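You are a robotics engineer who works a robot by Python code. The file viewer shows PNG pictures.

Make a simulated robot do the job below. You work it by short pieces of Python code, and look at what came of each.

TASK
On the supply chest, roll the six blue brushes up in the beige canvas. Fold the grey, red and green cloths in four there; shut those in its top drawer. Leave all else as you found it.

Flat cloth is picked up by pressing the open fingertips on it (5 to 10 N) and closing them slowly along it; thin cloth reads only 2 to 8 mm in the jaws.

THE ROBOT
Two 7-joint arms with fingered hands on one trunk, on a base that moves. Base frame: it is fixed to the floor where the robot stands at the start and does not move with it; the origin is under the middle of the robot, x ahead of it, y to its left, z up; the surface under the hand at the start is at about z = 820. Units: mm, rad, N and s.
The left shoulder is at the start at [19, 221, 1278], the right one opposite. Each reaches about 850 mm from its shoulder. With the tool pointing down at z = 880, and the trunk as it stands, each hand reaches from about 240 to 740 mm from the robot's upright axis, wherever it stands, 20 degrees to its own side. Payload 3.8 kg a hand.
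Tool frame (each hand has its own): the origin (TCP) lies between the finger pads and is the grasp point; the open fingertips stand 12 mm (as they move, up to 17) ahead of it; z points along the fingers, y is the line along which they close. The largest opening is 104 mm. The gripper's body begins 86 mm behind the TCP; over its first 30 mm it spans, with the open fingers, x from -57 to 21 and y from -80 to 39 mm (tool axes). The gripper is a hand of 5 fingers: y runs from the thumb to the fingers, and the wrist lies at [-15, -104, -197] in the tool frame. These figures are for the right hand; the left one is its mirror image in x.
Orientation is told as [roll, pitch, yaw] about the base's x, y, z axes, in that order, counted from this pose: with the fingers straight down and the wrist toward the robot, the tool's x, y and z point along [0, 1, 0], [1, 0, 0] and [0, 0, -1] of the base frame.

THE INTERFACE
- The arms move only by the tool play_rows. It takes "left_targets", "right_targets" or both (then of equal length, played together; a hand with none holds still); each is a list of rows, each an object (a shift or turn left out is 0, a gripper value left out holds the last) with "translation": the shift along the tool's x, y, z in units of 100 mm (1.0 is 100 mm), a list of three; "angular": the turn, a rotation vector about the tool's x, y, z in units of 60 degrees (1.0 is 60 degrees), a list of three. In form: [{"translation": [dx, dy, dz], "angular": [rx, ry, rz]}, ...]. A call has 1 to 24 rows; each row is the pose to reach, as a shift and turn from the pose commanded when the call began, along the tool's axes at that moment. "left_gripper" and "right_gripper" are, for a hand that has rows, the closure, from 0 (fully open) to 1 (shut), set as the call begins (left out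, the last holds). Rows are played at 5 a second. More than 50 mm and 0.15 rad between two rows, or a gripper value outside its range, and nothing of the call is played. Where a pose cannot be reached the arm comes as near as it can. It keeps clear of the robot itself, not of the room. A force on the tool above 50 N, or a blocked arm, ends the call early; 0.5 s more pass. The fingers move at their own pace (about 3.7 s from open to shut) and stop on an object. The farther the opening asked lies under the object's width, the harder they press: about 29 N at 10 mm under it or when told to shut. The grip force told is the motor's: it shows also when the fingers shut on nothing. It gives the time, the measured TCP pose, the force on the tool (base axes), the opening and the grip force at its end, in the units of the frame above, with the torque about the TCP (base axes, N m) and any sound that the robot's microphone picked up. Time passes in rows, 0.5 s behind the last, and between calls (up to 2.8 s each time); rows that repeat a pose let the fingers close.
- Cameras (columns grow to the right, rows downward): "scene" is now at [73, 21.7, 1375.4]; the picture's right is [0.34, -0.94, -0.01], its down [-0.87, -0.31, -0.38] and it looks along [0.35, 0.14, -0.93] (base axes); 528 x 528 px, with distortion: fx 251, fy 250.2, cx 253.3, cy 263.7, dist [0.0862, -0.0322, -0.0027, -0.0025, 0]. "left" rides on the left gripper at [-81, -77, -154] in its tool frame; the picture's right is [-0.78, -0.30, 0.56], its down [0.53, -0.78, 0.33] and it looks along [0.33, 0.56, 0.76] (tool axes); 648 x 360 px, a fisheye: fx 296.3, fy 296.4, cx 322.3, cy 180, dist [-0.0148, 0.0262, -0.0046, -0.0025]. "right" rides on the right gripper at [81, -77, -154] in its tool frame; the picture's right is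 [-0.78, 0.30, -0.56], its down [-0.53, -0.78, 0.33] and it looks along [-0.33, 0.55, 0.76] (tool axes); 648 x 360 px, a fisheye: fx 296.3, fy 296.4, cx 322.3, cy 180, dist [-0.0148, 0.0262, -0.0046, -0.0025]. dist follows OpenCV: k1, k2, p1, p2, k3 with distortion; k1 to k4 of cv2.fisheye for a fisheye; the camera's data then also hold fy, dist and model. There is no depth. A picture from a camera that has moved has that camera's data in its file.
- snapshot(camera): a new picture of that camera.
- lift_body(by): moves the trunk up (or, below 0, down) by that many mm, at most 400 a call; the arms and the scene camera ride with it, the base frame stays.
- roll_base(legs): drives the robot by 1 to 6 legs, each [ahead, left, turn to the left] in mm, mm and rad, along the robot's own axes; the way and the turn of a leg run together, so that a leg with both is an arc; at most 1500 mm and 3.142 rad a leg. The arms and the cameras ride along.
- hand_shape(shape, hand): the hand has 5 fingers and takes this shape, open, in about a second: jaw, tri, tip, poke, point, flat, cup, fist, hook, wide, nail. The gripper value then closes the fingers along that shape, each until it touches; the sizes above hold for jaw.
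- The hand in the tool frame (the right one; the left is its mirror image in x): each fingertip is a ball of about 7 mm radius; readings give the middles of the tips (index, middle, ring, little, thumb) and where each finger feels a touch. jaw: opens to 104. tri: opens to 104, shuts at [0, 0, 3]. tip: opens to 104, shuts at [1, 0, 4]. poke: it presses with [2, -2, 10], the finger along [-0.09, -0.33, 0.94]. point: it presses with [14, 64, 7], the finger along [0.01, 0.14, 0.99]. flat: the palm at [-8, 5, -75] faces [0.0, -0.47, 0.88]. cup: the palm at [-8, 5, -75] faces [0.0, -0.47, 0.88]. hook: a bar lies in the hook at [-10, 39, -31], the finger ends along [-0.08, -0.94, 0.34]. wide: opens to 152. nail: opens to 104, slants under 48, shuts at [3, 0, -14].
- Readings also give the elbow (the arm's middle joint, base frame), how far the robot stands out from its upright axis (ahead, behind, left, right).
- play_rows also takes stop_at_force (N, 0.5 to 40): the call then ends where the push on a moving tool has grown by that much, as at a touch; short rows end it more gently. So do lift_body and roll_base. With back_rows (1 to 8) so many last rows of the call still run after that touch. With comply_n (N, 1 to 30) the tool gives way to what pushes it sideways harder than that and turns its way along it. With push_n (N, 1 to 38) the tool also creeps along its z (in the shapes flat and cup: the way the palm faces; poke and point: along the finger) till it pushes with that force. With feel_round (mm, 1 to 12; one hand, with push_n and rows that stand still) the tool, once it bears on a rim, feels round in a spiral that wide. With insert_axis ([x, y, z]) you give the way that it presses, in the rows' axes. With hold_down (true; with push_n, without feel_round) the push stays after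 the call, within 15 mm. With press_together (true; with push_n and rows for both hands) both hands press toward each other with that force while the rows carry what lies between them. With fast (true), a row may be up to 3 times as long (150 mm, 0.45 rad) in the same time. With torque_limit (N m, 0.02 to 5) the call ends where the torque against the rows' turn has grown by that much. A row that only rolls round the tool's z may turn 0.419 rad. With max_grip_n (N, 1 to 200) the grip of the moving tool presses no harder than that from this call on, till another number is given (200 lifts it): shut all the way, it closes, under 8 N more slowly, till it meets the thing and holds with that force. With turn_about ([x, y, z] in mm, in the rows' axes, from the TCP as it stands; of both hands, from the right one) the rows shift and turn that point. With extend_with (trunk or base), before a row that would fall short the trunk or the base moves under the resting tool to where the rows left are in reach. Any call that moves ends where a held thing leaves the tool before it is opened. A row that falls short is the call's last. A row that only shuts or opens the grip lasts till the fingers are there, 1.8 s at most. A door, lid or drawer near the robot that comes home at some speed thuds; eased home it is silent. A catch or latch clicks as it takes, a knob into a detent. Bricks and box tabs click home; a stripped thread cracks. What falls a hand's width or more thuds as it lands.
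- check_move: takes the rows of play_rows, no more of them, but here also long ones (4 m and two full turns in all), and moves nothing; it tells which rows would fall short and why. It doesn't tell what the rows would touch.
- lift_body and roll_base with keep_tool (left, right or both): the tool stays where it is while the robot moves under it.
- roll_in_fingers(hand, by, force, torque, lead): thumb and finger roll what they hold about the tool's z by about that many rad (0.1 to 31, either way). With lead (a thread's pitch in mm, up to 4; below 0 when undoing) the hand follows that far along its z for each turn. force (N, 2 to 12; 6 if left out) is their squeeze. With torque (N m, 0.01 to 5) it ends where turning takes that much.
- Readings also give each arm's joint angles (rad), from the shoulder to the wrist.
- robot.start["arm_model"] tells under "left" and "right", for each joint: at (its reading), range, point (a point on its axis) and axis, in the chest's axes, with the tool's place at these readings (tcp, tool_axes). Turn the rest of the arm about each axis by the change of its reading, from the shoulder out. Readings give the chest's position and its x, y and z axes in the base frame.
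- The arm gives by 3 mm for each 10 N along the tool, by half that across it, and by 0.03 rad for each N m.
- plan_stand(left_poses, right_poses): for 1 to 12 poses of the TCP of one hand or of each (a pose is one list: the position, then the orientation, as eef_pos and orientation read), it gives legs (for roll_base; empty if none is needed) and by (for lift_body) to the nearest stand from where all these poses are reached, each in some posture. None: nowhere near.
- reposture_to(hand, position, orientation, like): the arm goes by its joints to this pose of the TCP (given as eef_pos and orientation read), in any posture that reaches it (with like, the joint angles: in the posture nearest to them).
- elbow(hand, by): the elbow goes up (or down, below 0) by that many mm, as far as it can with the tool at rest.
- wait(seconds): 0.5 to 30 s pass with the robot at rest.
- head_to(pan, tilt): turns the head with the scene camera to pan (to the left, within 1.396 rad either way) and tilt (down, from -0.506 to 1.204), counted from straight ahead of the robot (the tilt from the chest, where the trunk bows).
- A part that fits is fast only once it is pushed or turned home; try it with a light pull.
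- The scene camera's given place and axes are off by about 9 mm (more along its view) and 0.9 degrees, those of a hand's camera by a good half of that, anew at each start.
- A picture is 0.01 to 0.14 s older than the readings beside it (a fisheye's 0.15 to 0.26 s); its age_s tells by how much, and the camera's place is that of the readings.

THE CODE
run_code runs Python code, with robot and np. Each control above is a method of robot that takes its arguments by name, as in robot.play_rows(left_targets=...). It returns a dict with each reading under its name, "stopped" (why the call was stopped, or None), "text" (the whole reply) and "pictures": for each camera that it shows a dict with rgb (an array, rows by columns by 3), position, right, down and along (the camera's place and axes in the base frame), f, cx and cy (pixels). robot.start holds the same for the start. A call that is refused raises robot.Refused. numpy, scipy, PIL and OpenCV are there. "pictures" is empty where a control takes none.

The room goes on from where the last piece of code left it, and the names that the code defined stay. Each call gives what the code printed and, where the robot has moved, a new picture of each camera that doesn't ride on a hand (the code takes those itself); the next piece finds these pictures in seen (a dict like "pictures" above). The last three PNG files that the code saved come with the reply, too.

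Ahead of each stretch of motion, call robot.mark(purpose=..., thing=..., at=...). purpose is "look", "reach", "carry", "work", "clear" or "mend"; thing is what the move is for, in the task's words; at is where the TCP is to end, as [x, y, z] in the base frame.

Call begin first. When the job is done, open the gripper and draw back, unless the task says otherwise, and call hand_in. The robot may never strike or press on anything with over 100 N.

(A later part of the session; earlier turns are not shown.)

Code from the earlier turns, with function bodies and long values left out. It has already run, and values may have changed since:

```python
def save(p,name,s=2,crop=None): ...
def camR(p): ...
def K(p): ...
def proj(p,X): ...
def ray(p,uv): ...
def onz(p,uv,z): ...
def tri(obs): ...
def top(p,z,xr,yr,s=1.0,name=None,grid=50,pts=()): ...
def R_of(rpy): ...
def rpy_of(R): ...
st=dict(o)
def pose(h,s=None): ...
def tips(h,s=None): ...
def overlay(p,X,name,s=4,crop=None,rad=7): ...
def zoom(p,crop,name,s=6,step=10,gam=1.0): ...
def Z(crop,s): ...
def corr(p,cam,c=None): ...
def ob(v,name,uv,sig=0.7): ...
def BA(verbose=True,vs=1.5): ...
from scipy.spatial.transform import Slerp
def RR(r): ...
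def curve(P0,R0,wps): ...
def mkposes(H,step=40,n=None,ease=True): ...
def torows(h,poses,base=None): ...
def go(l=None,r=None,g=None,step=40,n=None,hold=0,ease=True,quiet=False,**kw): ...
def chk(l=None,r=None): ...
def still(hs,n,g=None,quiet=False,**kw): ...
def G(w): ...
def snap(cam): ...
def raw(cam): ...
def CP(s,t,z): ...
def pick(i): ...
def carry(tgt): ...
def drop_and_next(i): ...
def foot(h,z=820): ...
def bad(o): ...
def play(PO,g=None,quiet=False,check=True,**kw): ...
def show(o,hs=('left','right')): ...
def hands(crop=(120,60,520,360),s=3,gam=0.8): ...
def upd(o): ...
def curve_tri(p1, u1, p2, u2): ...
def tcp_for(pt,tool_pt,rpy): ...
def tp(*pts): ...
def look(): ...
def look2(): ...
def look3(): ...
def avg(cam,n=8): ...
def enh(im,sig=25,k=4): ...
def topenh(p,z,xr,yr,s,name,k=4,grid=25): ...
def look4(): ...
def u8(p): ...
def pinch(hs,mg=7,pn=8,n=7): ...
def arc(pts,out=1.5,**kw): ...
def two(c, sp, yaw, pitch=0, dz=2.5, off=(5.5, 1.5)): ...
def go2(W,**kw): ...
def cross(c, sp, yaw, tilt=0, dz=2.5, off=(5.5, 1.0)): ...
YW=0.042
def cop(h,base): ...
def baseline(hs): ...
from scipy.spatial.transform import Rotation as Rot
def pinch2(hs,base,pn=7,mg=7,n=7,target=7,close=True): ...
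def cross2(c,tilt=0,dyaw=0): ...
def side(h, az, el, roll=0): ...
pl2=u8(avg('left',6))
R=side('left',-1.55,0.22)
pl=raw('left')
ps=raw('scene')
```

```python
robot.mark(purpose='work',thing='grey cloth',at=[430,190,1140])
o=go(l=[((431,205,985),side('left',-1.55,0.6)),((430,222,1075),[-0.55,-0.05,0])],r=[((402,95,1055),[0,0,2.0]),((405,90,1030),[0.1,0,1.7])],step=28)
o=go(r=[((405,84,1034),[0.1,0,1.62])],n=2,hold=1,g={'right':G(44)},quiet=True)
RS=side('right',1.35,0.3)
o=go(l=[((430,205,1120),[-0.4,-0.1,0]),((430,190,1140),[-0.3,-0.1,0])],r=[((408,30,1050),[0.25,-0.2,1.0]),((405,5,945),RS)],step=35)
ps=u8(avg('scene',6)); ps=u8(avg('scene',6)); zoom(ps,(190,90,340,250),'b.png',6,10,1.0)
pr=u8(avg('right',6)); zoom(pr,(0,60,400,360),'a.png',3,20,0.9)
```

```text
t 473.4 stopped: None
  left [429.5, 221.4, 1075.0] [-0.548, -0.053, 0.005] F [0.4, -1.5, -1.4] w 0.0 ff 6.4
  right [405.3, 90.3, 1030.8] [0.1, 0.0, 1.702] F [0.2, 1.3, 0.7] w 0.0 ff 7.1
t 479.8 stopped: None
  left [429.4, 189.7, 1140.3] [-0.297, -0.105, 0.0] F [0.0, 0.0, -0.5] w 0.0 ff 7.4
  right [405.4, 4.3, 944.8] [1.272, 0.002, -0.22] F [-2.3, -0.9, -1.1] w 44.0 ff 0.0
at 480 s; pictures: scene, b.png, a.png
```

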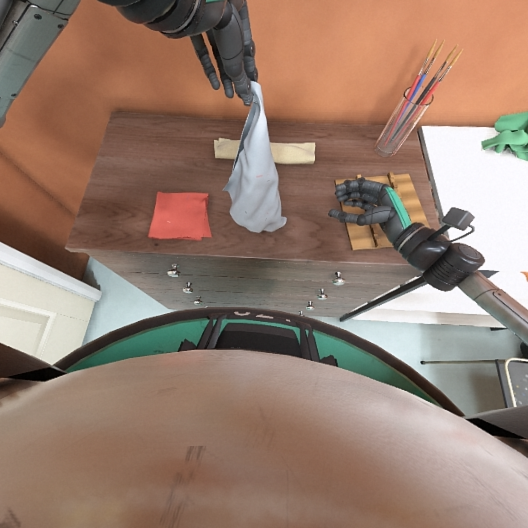

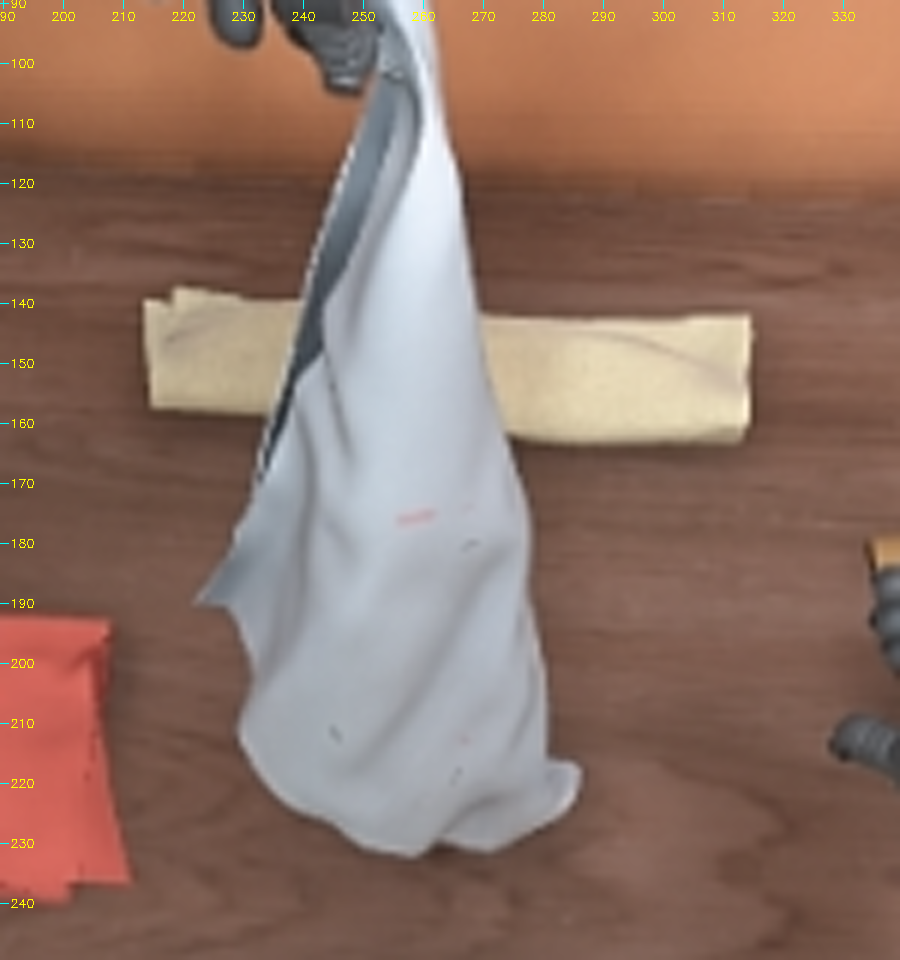

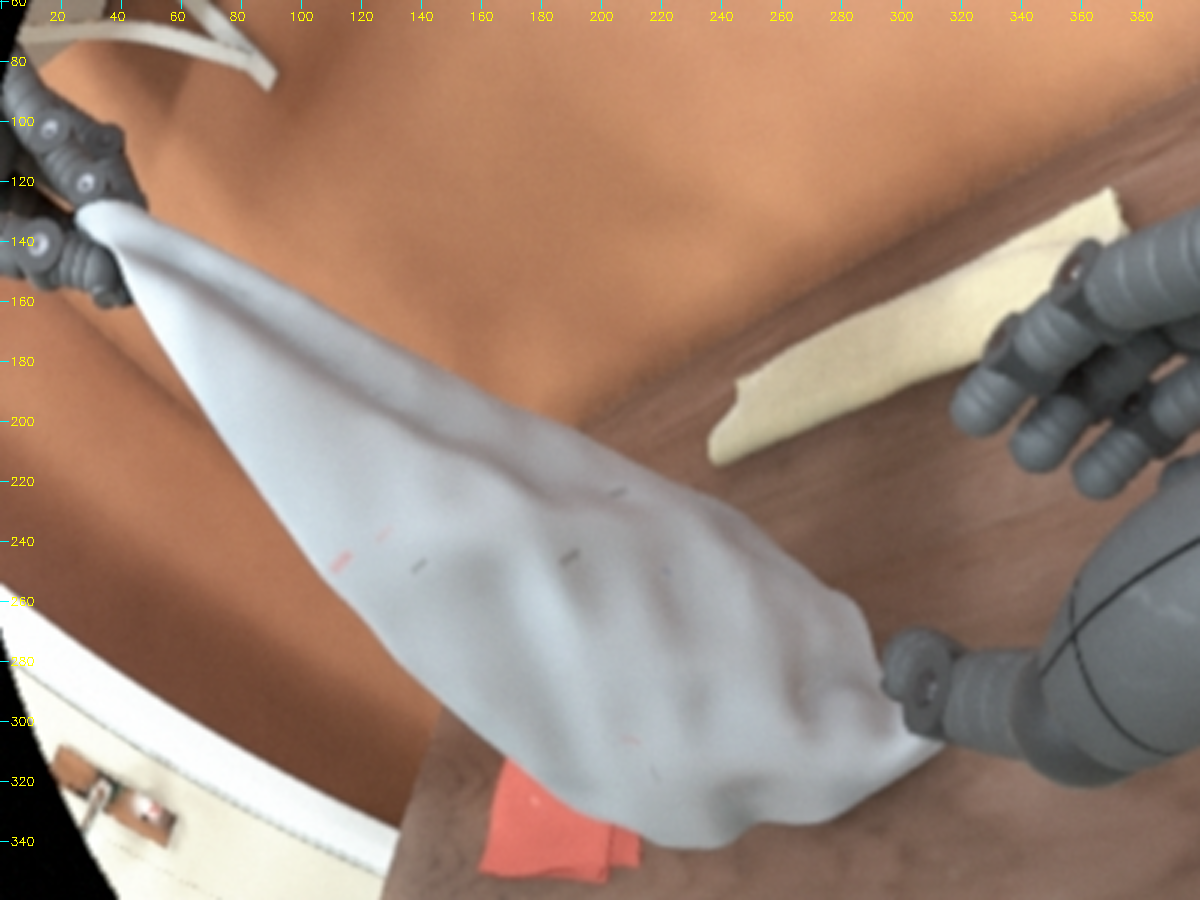

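```python
pl=u8(avg('left',6)); zoom(pl,(280,130,540,360),'a.png',4,20,0.8)
ps=u8(avg('scene',8)); zoom(ps,(205,75,300,240),'b.png',6,10,1.0)
for z in (860,880,900,920): print(z,np.round(onz(ps,(222,190),z)[0]),np.round(proj(pl,onz(ps,(222,190),z))))
print(st["left joints allow a turn about the tool's z of"])
```

```text
860 [468. 260. 860.] [[338. 298.]]
880 [452. 256. 880.] [[340. 304.]]
900 [437. 251. 900.] [[342. 310.]]
920 [421. 246. 920.] [[344. 317.]]
[4.014, -1.745]
at 480 s; pictures: a.png, b.png
```

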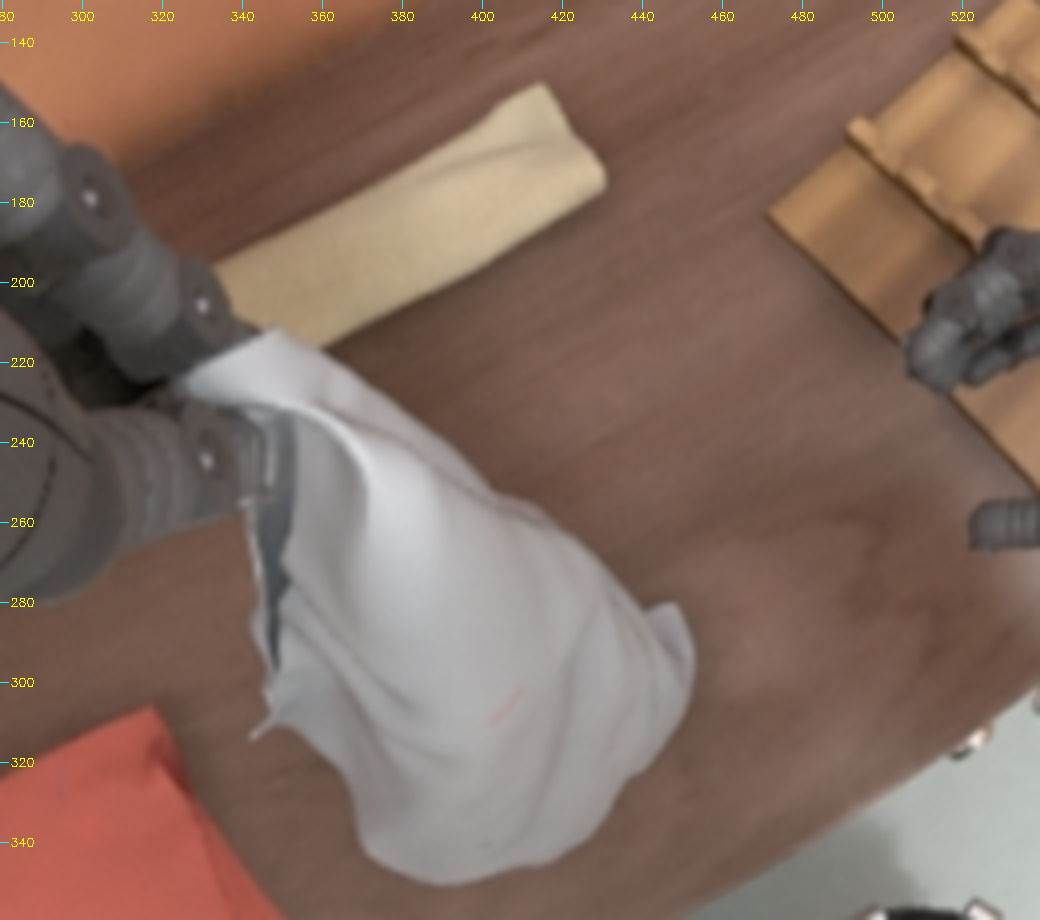

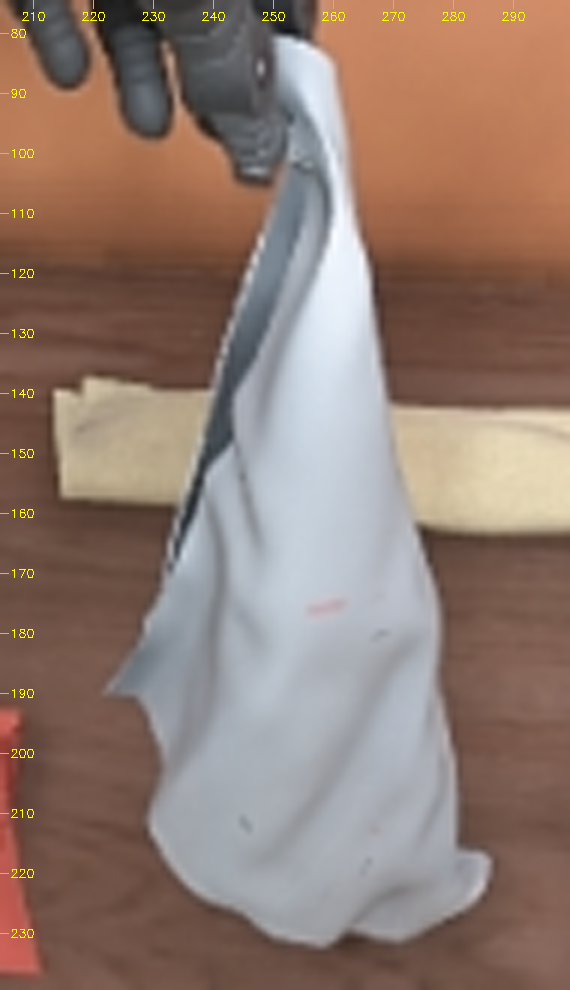

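```python
print(tri([(ps,(222,190)),(pl,(341.5,314))]))
for yw in (1.2,1.5):
  for rp in ((0,0),(0,0.3),(-0.2,0.3)):
    print(yw,rp,end=' '); t=robot.check_move(left_targets=torows('left',[(np.array([520,170,1175.]),R_of([rp[0],rp[1],yw]))]))['text']; print(t.split('\n')[0][:200])
for az,el in ((0.45,0.55),(0.6,0.5),(0.3,0.6)):
    R=side('right',az,el); g=np.array([470,170,950.])
    t=robot.check_move(right_targets=torows('right',[(g-R[:,2]*80,R),(g,R)]))['text']; print(az,el,t.split('\n')[0][:200])
```

```text
(array([429.464, 249.831, 909.796]), [1.0634825490041682, 1.0634825490040314])
1.2 (0, 0) every row is in reach
1.2 (0, 0.3) every row is in reach
1.2 (-0.2, 0.3) every row is in reach
1.5 (0, 0) every row is in reach
1.5 (0, 0.3) every row is in reach
1.5 (-0.2, 0.3) every row is in reach
0.45 0.55 every row is in reach
0.6 0.5 every row is in reach
0.3 0.6 every row is in reach
at 480 s; pictures: scene
```

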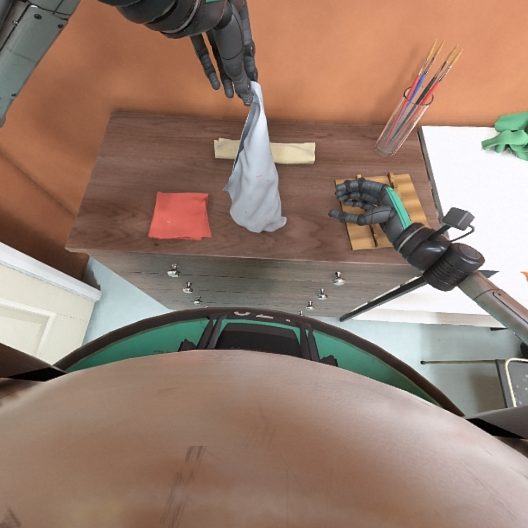

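```python
robot.mark(purpose='reach',thing='grey cloth',at=[385,85,995])
RS=side('right',0.6,0.55)
o=go(l=[((470,180,1168),[-0.25,-0.05,0.6]),((515,150,1178),[-0.2,0,1.55])],r=[((385,40,975),side('right',1.0,0.42)),((380,75,995),RS)],step=26)
ps=u8(avg('scene',6)); ps=u8(avg('scene',6)); zoom(ps,(200,60,360,250),'b.png',5,10,1.0)
pr=u8(avg('right',6)); zoom(pr,(60,60,420,360),'a.png',3,20,0.9)
```

```text
t 484.9 stopped: None
  left [515.4, 149.8, 1177.1] [-0.197, -0.002, 1.549] F [0.2, 0.3, -0.6] w 0.0 ff 7.0
  right [379.7, 75.5, 995.1] [1.019, 0.002, -0.976] F [-1.5, -1.3, -2.1] w 44.0 ff 0.2
at 485 s; pictures: scene, b.png, a.png
```

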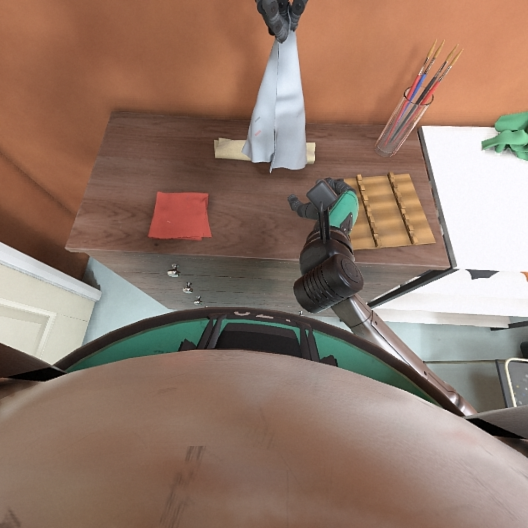

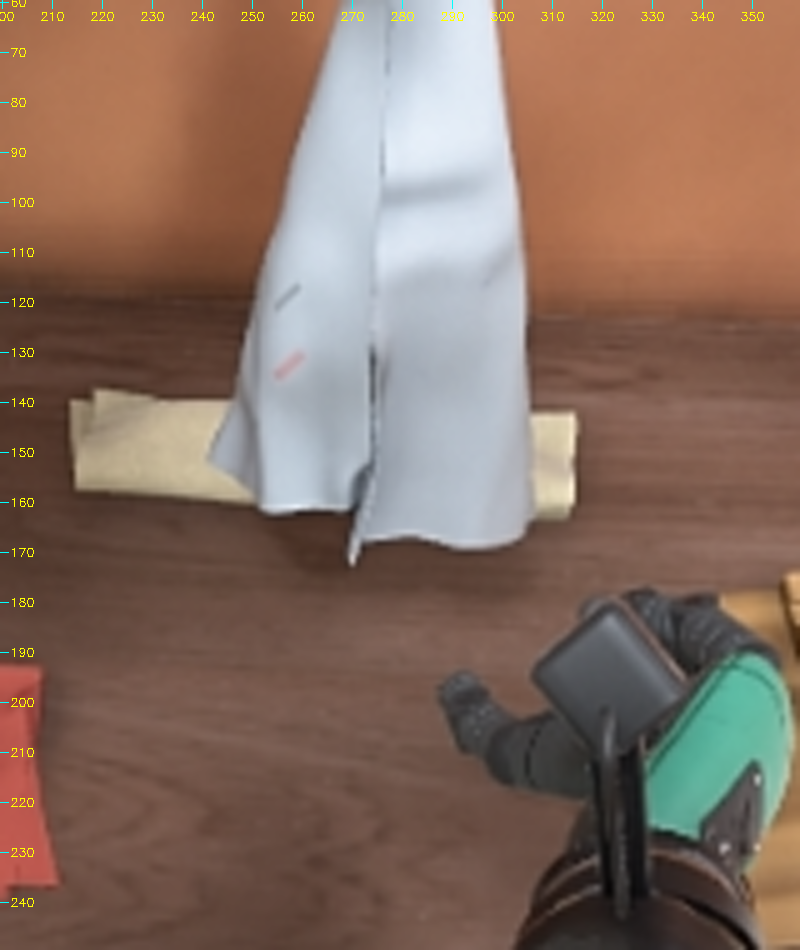

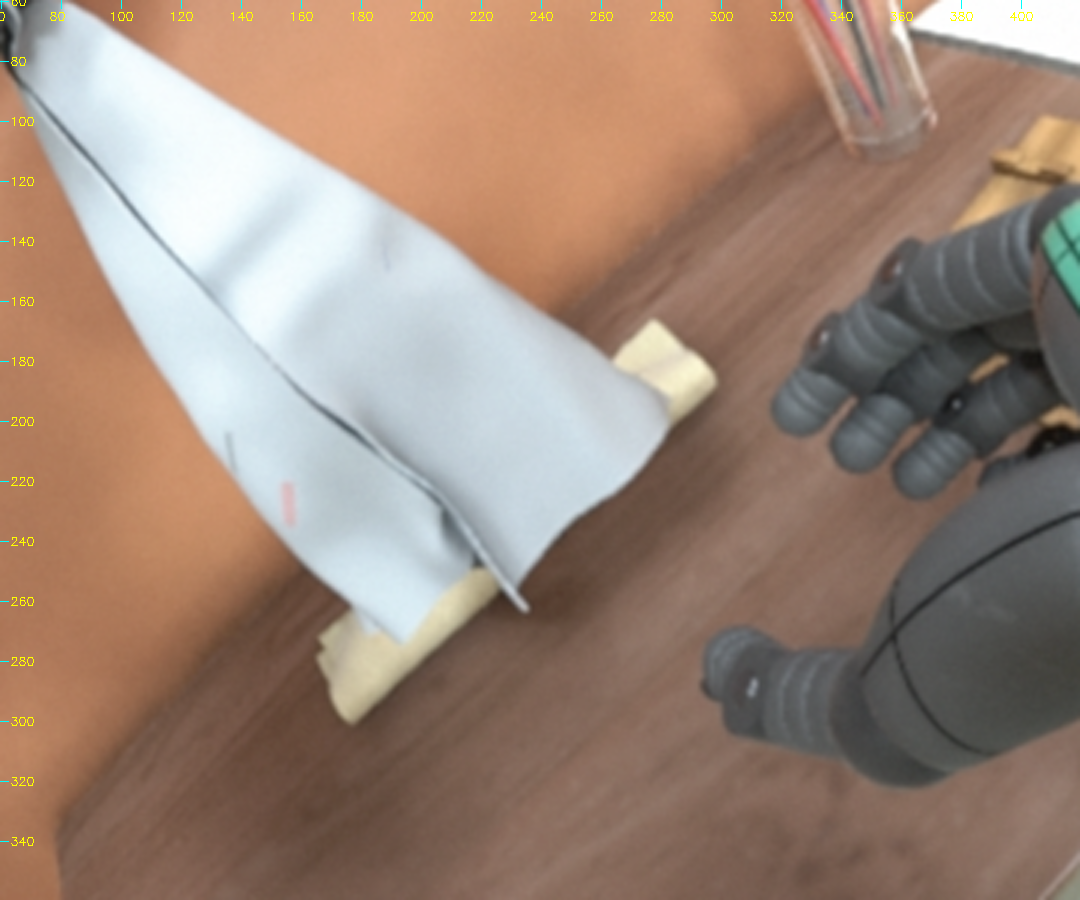

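```python
pl=u8(avg('left',6)); zoom(pl,(260,150,500,360),'a.png',4,10,0.8)
print(pr['position'],ps['position'],pl['position'])
for a,b in (((270,172.5),(235.5,263)),((272,167.5),(232,255)),((306,165),(281,203)),((251.5,162),(194,274)),((273,153),(208,226))):
    q=tri([(ps,a),(pr,b)]); print(q,np.linalg.norm(q[0]-pose('left')[0]),np.round(proj(pl,q[0][None])))
```

```text
[ 268.318   89.597 1141.475] [  71.604  143.458 1372.769] [ 559.972   70.842 1342.319]
(array([458.095, 146.093, 948.546]), [1.3961309710976422, 1.3961309710975889]) 235.65727709975508 [[355. 294.]]
(array([464.38 , 143.315, 954.69 ]), [0.14066544715364873, 0.14066544715353194]) 228.2790299790677 [[359. 293.]]
(array([469.734,  75.739, 961.23 ]), [2.780835594801198, 2.7808355948011383]) 232.7455594888336 [[380. 338.]]
(array([475.491, 187.2  , 955.546]), [2.2867688465856095, 2.286768846585401]) 228.20510932475514 [[354. 261.]]
(array([476.517, 142.539, 984.686]), [3.5469004092511582, 3.54690040925105]) 196.43775803301244 [[361. 288.]]
at 485 s; pictures: a.png
```

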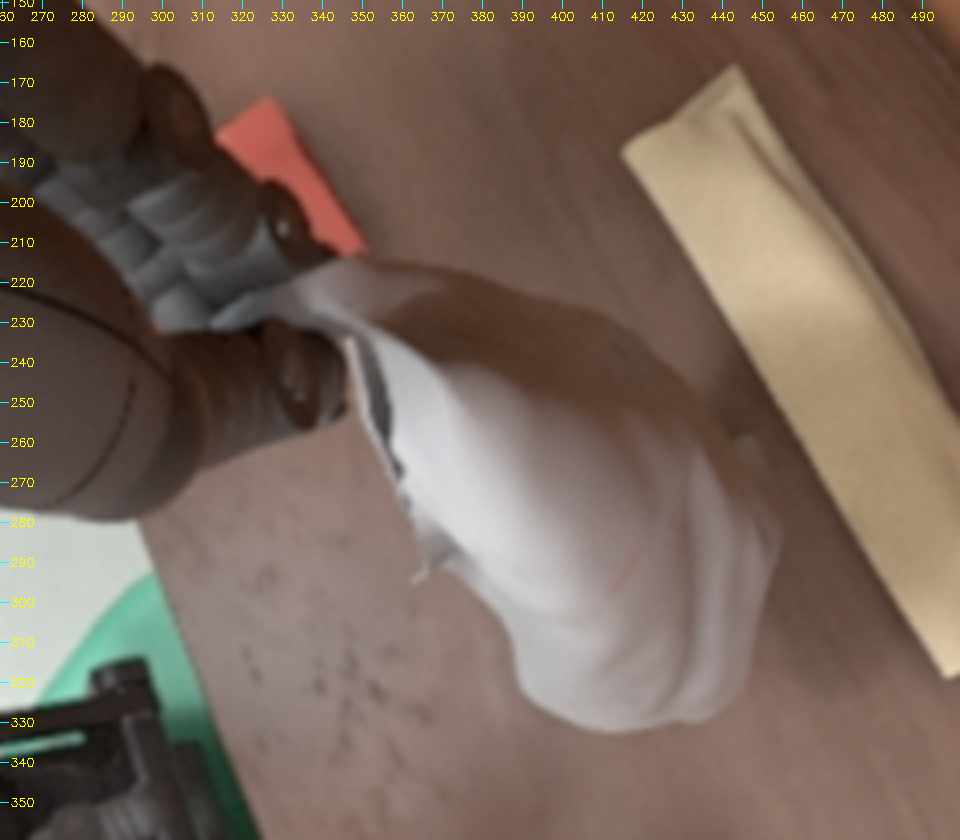

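```python
q=tri([(ps,(270,172.5)),(pr,(235.5,263)),(pl,(362.5,295.5))]); print(q)
prA=pr; plA=pl; psA=ps
RS=side('right',0.15,0.5)
g0=np.array([468,145,953.])
o=go(r=[(g0-RS[:,2]*35,RS)],g={'right':G(24)},step=22)
pr=u8(avg('right',4)); zoom(pr,(200,140,400,330),'a.png',5,10,0.9)
pl=u8(avg('left',4)); zoom(pl,(300,230,440,360),'b.png',7,10,0.8)
print(tips('right'))
```

```text
(array([464.82 , 145.037, 941.15 ]), [1.9729004014919533, 3.288457095040946, 4.17688487781369])
t 487.1 stopped: None
  right [437.5, 140.8, 969.8] [1.073, -0.003, -1.416] F [-1.4, -1.0, -2.5] w 22.5 ff 0.0
[[446.586 122.291 973.588]
 [438.757 121.833 958.593]
 [428.07  118.911 945.459]
 [410.744 114.061 938.558]
 [436.873 161.345 968.354]]
at 487 s; pictures: scene, a.png, b.png
```

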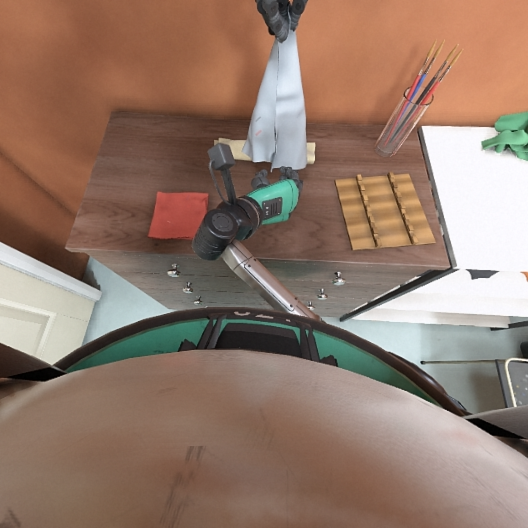

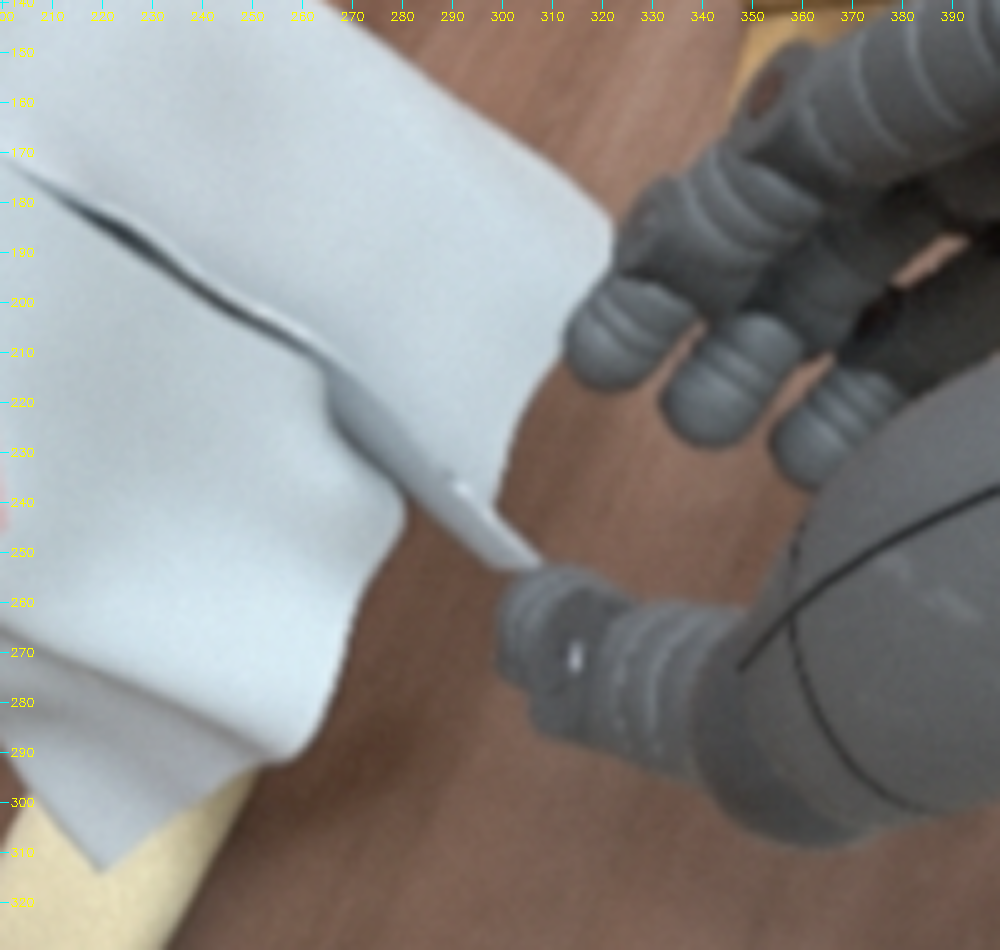

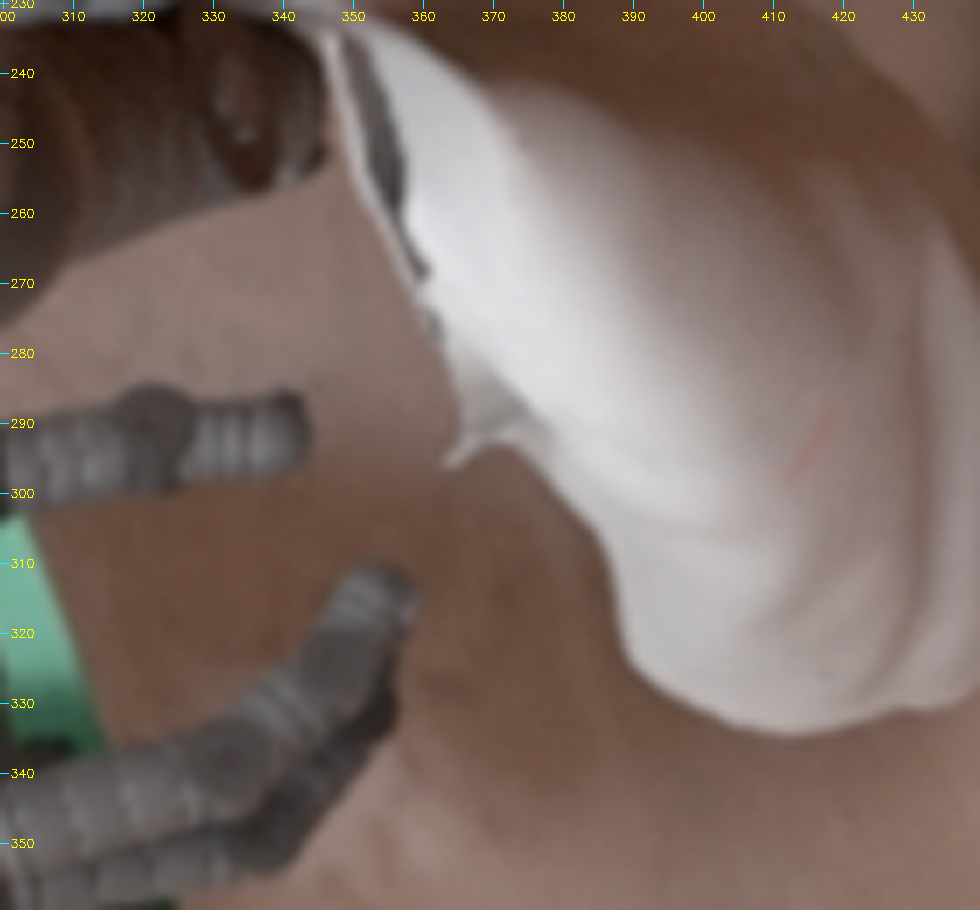

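```python
T=tips('right'); print(np.round(proj(pl,T[[0,4]]),1))
d1=onz(pl,(353,316),T[0,2])[0]-T[0]; d2=onz(pl,(338.5,292),T[4,2])[0]-T[4]; print(d1,d2)
d=(d1+d2)/2; plc=dict(pl); plc['position']=np.array(pl['position'])-d
print(tri([(plc,(363,296)),(pr,(308,254)),(prA,(235.5,263))]))
print(tri([(plc,(363,296)),(prA,(235.5,263))]))
print('crease',tri([(plc,(372,292)),(pr,(299,241))]))
print('hem',tri([(plc,(365,288)),(pr,(290,235))]))
print('D?',tri([(pr,(281,243)),(prA,(219,248))]),tri([(pr,(281,243)),(psA,(270,160.5))]))
```

```text
[[347.8 312.4]
 [332.5 288.7]]
[ 4.653 -6.995  0.   ] [ 6.175 -7.636  0.   ]
(array([461.095, 146.333, 946.52 ]), [0.19319740382395365, 0.7566111262838351, 0.6825067762363384])
(array([461.397, 146.299, 947.138]), [0.16045214539652386, 0.1604521453965695])
crease (array([473.581, 142.419, 948.519]), [3.7613489490806935, 3.7613489490807814])
hem (array([469.907, 147.223, 965.263]), [5.0441307149194605, 5.044130714919506])
D? (array([474.925, 149.   , 961.769]), [0.4861702678633065, 0.4861702678632532]) (array([474.646, 149.147, 961.89 ]), [0.35380707465140865, 0.35380707465143635])
at 487 s; pictures: none, as the robot has not moved
```

```python
o=go(r=[((467.5,143,954),RS)],step=12)
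pr=raw('right'); zoom(pr,(240,160,400,310),'a.png',5,10,0.9)
o=still(('right',),5,g=1,max_grip_n=8)
if st['right_finger_force']<6: o=still(('right',),2)
print(st['right_fingertips'])
pr=raw('right'); zoom(pr,(240,160,400,310),'b.png',5,10,0.9)
pl=raw('left'); zoom(pl,(300,230,440,360),'c.png',6,10,0.8)
```

```text
t 488.4 stopped: None
  right [468.3, 142.2, 954.6] [1.075, 0.002, -1.424] F [-1.3, -0.8, -2.3] w 22.5 ff 0.0
t 490.8 stopped: None
  right [467.8, 142.5, 954.5] [1.074, 0.002, -1.423] F [-1.5, -0.7, -2.2] w 0.0 ff 7.5
  * right_mean force [-1.45, -0.71, -2.23]
[[8.4, 3.1, 3.7], [-10.2, 2.3, 4.9], [-27.0, -0.1, 0.8], [-42.0, 1.7, -13.0], [0.1, -5.3, 3.1]]
at 491 s; pictures: scene, a.png, b.png, c.png
```

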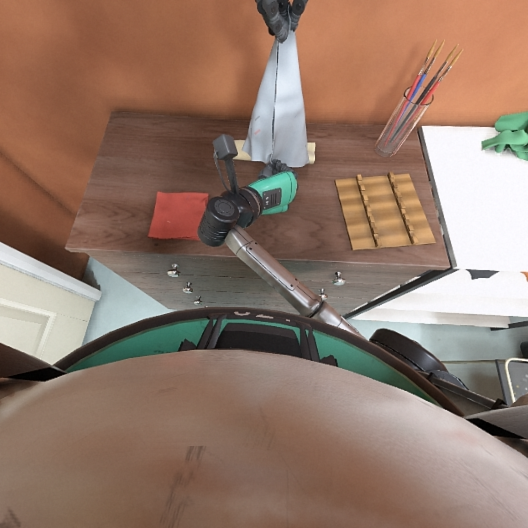

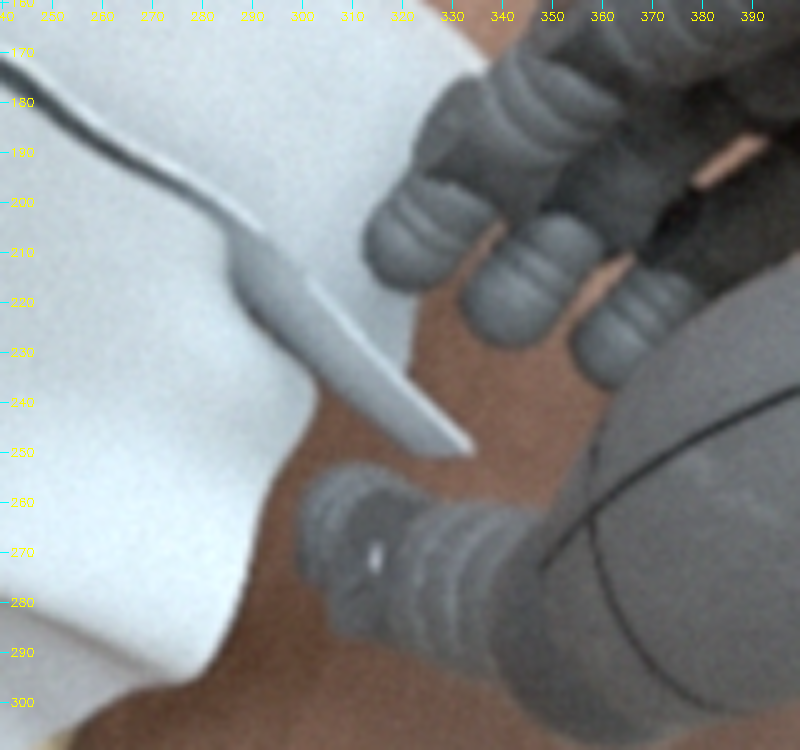

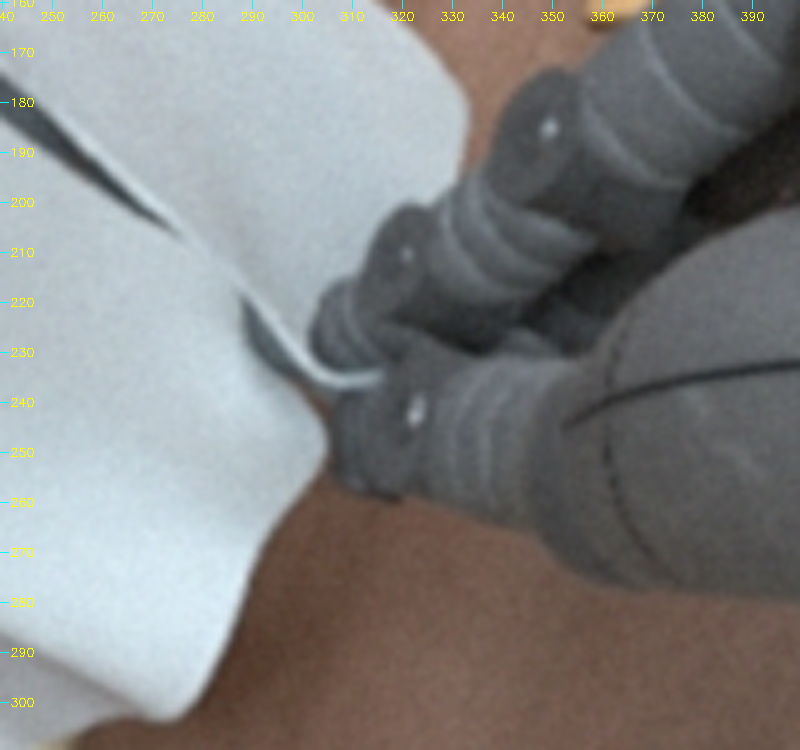

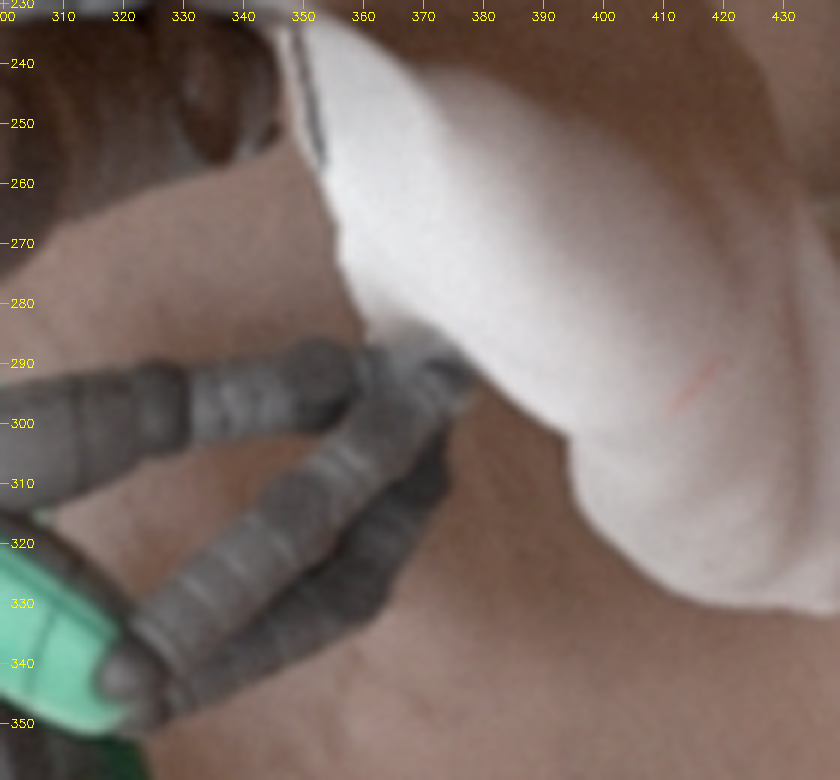

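```python
robot.mark(purpose='work',thing='grey cloth',at=[400,25,1100])
def lerpR(R0,R1,t): return Slerp([0,1],Rot.from_matrix([R0,R1]))(t).as_matrix()
PL,RL=pose('left'); PR,RRt=pose('right')
Wl,Wr=two((400,135,1100),222,YW,-0.1)
m0=(PL-[5.5,1.5,2.5]+PR)/2; d0=(PL-[5.5,1.5,2.5]-PR); L0=np.linalg.norm(d0); print(L0)
m1=np.array([400,135,1100.]); d1=np.array([-np.sin(YW),np.cos(YW),0])
wl=[];wr=[]
for t in np.linspace(0,1,7)[1:]:
    u=(1-t)*d0/L0+t*d1; u/=np.linalg.norm(u); L=(1-t)*L0+t*222-12*np.sin(np.pi*t); m=(1-t)*m0+t*m1
    wl.append((m+u*L/2+[5.5,1.5,2.5],lerpR(RL,R_of(Wl[1]),t))); wr.append((m-u*L/2,lerpR(RRt,R_of(Wr[1]),t)))
o=go(l=wl,r=wr,step=28)
ps=u8(avg('scene',4)); ps=u8(avg('scene',4)); zoom(ps,(170,70,390,270),'c.png',4,20,1.0)
hands((60,100,520,360),2)
```

```text
224.4948551749016
Traceback (most recent call last):
  File "code159", line 11, in <module>
    o=go(l=wl,r=wr,step=28)
  File "code7", line 56, in go
    return play(PO,g,quiet,**kw)
  File "code20", line 9, in play
    if 'short' in t or 'out of' in t: raise RuntimeError('check: '+t)
                                      ^^^^^^^^^^^^^^^^^^^^^^^^^^^^^^^
RuntimeError: check: right hand would fall short: row 22, 23 (row 22: joint 5, 7 at its end (1 is at the shoulder); short by 4.0 mm and 0.052 rad; another posture of the arm reaches the last pose; with extend_with the robot looks for a place from which the rows are in reach)
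left fingertips at the last pose, as now bent (base frame): [[402.0, 240.0, 1098.0], [400.0, 258.0, 1098.0], [399.0, 274.0, 1102.0], [399.0, 290.0, 1114.0], [391.0, 247.0, 1097.0]]
right fingertips at the last pose, as now bent (base frame): [[408.0, 32.0, 1096.0], [408.0, 14.0, 1095.0], [406.0, -3.0, 1100.0], [408.0, -18.0, 1112.0], [400.0, 24.0, 1095.0]]
at 491 s; pictures: scene
```

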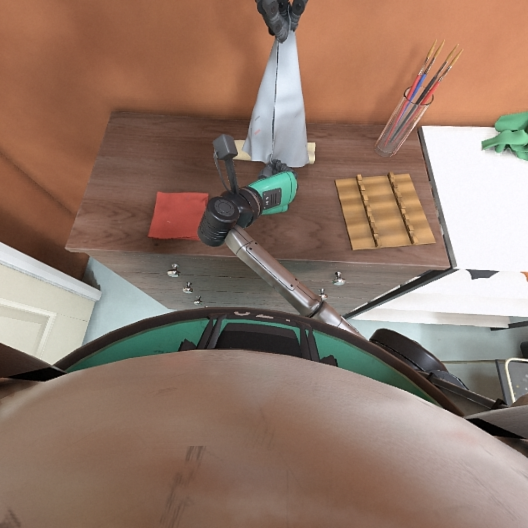

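```python
print(st['right_joint angles'],st['right_elbow']); print([j['range'] for j in robot.start['arm_model']['right']['joints']] if 'joints' in robot.start['arm_model']['right'] else robot.start['arm_model']['right'])
def path(m1,pitch,rollr=0,Rmid=None,L1=222,N=6,rolll=0):
    m1=np.array(m1,float); wl=[];wr=[]; RLf=R_of([rolll,pitch,YW]); RRf=R_of([rollr,pitch,YW])
    for t in np.linspace(0,1,N+1)[1:]:
        u=(1-t)*d0/L0+t*d1; u/=np.linalg.norm(u); L=(1-t)*L0+t*L1-12*np.sin(np.pi*t); m=(1-t)*m0+t*m1
        Rr=lerpR(RRt,RRf,t) if Rmid is None else (lerpR(RRt,Rmid,t*2) if t<=.5 else lerpR(Rmid,RRf,t*2-1))
        wl.append((m+u*L/2+[5.5,1.5,2.5],lerpR(RL,RLf,t))); wr.append((m-u*L/2,Rr))
    return wl,wr
def test(wl,wr,step=28):
    PO=mkposes({k:v for k,v in (('left',wl),('right',wr)) if v is not None},step,None,True); N=len(next(iter(PO.values()))); idx=np.unique(np.linspace(0,N-1,min(N,24)).round().astype(int))
    return robot.check_move(**{h+'_targets':torows(h,[PO[h][i] for i in idx]) for h in PO})['text'].split('\n')[0][:260]
for name,a in (('p-.4',dict(m1=(400,135,1100),pitch=-0.4)),('p-.4 r.2',dict(m1=(400,135,1100),pitch=-0.4,rollr=0.2)),('mid',dict(m1=(400,135,1100),pitch=-0.2,Rmid=side('right',1.2,0.7))),('x450',dict(m1=(450,135,1090),pitch=-0.3))):
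    print(name,test(*path(**a)))
```

```text
[0.216, -0.023, -0.948, 1.656, 2.101, 1.62, -0.522] [86.9, -50.0, 996.1]
{'at': [0.55135, 0.09303, -0.42342, 1.44705, 0.0384, -1.30254, 0.42028], 'range': [[-1.15192, 2.96706], [-0.40143, 2.56563], [-2.56563, 2.56563], [0.03491, 2.51327], [-2.86234, 2.86234], [-2.00713, 2.00713], [-3.00197, 3.00197]], 'point': [[39.9, -152.2, 0.2], [39.9, -221.2, 0.2], [85.6, -229.3, -74.1], [215.8, -236.2, -234.2], [317.9, -199.0, -225.4], [508.5, -111.0, -150.2], [542.6, -111.0, -193.4]], 'axis': [[0.0, -1.0, -0.0001], [-0.8517, 0.0, -0.5239], [0.5217, -0.0928, -0.8481], [0.3056, -0.9078, 0.2874], [0.8548, 0.3945, 0.3371], [0.3215, -0.9126, 0.2527], [0.6193, 0.0007, -0.7852]], 'slides': [False, False, False, False, False, False, False], 'tcp': [617.3, -95.9, -345.1], 'tool_axes': [[-0.0012, 1.0, -0.0001], [0.9998, 0.0012, 0.022], [0.022, 0.0, -0.9998]]}
p-.4 left hand would fall short: row 21, 22 (row 21: joint 4 at its end (1 is at the shoulder); short by 6.0 mm and 0.052 rad; the last pose is in reach with the trunk moved by 50.0 mm; with extend_with the robot looks for a place from which the rows are in reach)
p-.4 r.2 left hand would fall short: row 20, 21 (row 20: joint 4 at its end (1 is at the shoulder); short by 5.0 mm and 0.035 rad; the last pose is in reach with the trunk moved by 50.0 mm; with extend_with the robot looks for a place from which the rows are in reach)
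mid right hand would fall short: row 10, 11, 12, 13, 14, 15, 16, 17, 18, 19, 20, 21, 22, 23, 24 (row 10: joint 5 at its end (1 is at the shoulder); short by 4.0 mm and 0.035 rad; another posture of the arm reaches the last pose; with extend_with the robot looks fo
x450 right hand would fall short: row 21, 22 (row 21: joint 5, 7 at its end (1 is at the shoulder); short by 3.0 mm and 0.035 rad; another posture of the arm reaches the last pose; with extend_with the robot looks for a place from which the rows are in reach)
at 491 s; pictures: scene
```

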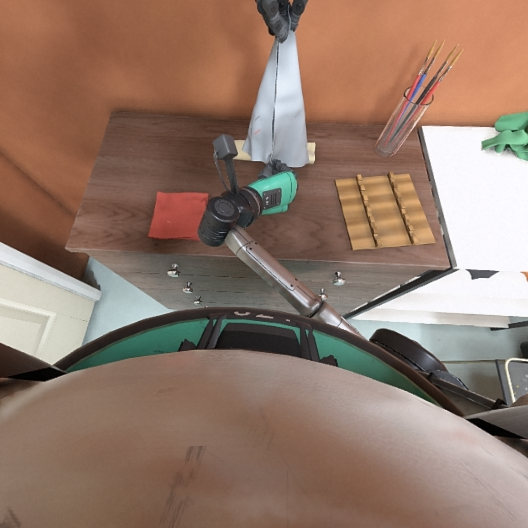

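```python
from scipy.optimize import least_squares
AM=robot.start['arm_model']
def fk(h,q,s=None):
    s=s or st; m=AM[h]; P=np.array(m['tcp'],float); R=np.array(m['tool_axes'],float).T; E=np.array(m['point'][3],float); Wr=np.array(m['point'][5],float)
    for i in range(6,-1,-1):
        a=np.array(m['axis'][i]); p=np.array(m['point'][i]); Q=Rot.from_rotvec(a/np.linalg.norm(a)*(q[i]-m['at'][i])).as_matrix()
        P=p+Q@(P-p); R=Q@R
        if i<3: E=p+Q@(E-p)
        if i<5: Wr=p+Q@(Wr-p)
    C=np.array(s['chest axes']).T; c=np.array(s['chest position'])
    return c+C@P,C@R,c+C@E,c+C@Wr
q0=np.array(st['right_joint angles']); print(fk('right',q0)[0],pose('right')[0],Rot.from_matrix(fk('right',q0)[1].T@pose('right')[1]).magnitude())
def ik(h,P,R,qi,w=3):
    lo,hi=np.array(AM[h]['range']).T
    def f(q):
        p,r,_,_=fk(h,q); return np.r_[p-P,300*Rot.from_matrix(r.T@R).as_rotvec(),w*(q-qi)]
    return least_squares(f,np.clip(qi,lo+1e-3,hi-1e-3),bounds=(lo,hi)).x
Pf=np.array([450,24,1090.]); Rf=R_of([0,-0.3,YW])
q1=ik('right',Pf,Rf,np.array([0.55,0.2,-0.6,1.9,0.1,-1.3,0.4])); print(np.round(q1,2),fk('right',q1)[0])
WR=[]
for t in np.linspace(0,1,11)[1:]:
    qq=(1-t)*q0+t*q1; Pd=(1-t)*PR+t*Pf+np.sin(np.pi*t)*np.array([30,0,10])
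    def f(x): return np.r_[fk('right',np.r_[x,qq[4:]])[0]-Pd,60*(x-qq[:4])]
    x=least_squares(f,qq[:4]).x; p,r,e,w_=fk('right',np.r_[x,qq[4:]]); WR.append((p,r))
    print(np.round(t,1),np.round(np.r_[x,qq[4:]],2),np.round(p),'z',np.round(r[:,2],2),'x',np.round(r[:,0],2),'E',np.round(e),'W',np.round(w_))
```

```text
[467.68  141.868 954.532] [467.8 142.5 954.5] 0.000883706947432676
[ 0.33  0.33 -0.42  2.37  0.02 -1.64  0.51] [ 450.025   24.009 1089.996]
0.1 [ 0.09  0.09 -0.89  1.73  1.89  1.29 -0.42] [477. 132. 971.] z [ 0.92  0.28 -0.27] x [0.23 0.16 0.96] E [ 54. -84. 988.] W [ 259.  173. 1002.]
0.2 [ 0.01  0.2  -0.79  1.78  1.68  0.97 -0.32] [484. 121. 988.] z [ 0.88  0.45 -0.14] x [0.01 0.28 0.96] E [  33. -119.  989.] W [261. 117. 975.]
0.3 [-0.04  0.31 -0.66  1.82  1.48  0.64 -0.21] [ 490.  110. 1003.] z [ 0.79  0.61 -0.12] x [-0.19  0.42  0.89] E [  22. -152.  994.] W [276.  55. 966.]
0.4 [-0.05  0.4  -0.52  1.88  1.27  0.32 -0.11] [ 493.   99. 1018.] z [ 0.67  0.72 -0.21] x [-0.35  0.54  0.76] E [  20. -180. 1003.] W [298.  -5. 984.]
0.5 [-0.04  0.47 -0.39  1.96  1.06 -0.01 -0.01] [ 494.   88. 1032.] z [ 0.55  0.74 -0.38] x [-0.46  0.66  0.6 ] E [  27. -203. 1012.] W [ 319.  -51. 1026.]
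0.6 [ 0.01  0.53 -0.31  2.07  0.85 -0.33  0.1 ] [ 491.   77. 1045.] z [ 0.48  0.65 -0.59] x [-0.52  0.75  0.41] E [  41. -220. 1022.] W [ 330.  -74. 1082.]
0.7 [ 0.08  0.55 -0.28  2.18  0.64 -0.66  0.2 ] [ 485.   65. 1057.] z [ 0.44  0.48 -0.76] x [-0.51  0.83  0.23] E [  59. -226. 1028.] W [ 327.  -72. 1139.]
0.8 [ 0.16  0.52 -0.3   2.28  0.43 -0.98  0.3 ] [ 475.   52. 1068.] z [ 0.42  0.29 -0.86] x [-0.42  0.9   0.1 ] E [  78. -218. 1027.] W [ 315.  -53. 1184.]
0.9 [ 0.23  0.44 -0.35  2.35  0.23 -1.31  0.41] [ 463.   38. 1079.] z [ 0.37  0.13 -0.92] x [-0.27  0.96  0.03] E [  99. -197. 1022.] W [ 301.  -26. 1219.]
1.0 [ 0.33  0.33 -0.42  2.37  0.02 -1.64  0.51] [ 450.   24. 1090.] z [ 0.3   0.01 -0.96] x [-0.04  1.   -0.  ] E [ 125. -165. 1019.] W [ 293.    2. 1248.]
at 491 s; pictures: none, as the robot has not moved
```

```python
RLf=R_of([0,-0.3,YW]); wl=[]
for i,(p,r) in enumerate(WR):
    t=(i+1)/10; u=(1-t)*d0/L0+t*d1; u/=np.linalg.norm(u); L=(1-t)*L0+t*222-10*np.sin(np.pi*t)
    wl.append((p+u*L+[5.5,1.5,2.5],lerpR(RL,RLf,t)))
t=test(wl,WR,32); print(t)
if 'every' in t:
    o=go(l=wl,r=WR,step=32); print(st['right_joint angles'])
    ps=u8(avg('scene',4)); ps=u8(avg('scene',4)); zoom(ps,(170,70,390,270),'c.png',4,20,1.0)
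    hands((60,100,520,360),2)
```

```text
right hand would fall short: row 19, 20, 21, 22, 23, 24 (row 19: joint 3, 5 at its end (1 is at the shoulder); short by 11.0 mm and 0.122 rad; another posture of the arm reaches the last pose; with extend_with the robot looks for a place from which the rows ar
at 491 s; pictures: scene
```

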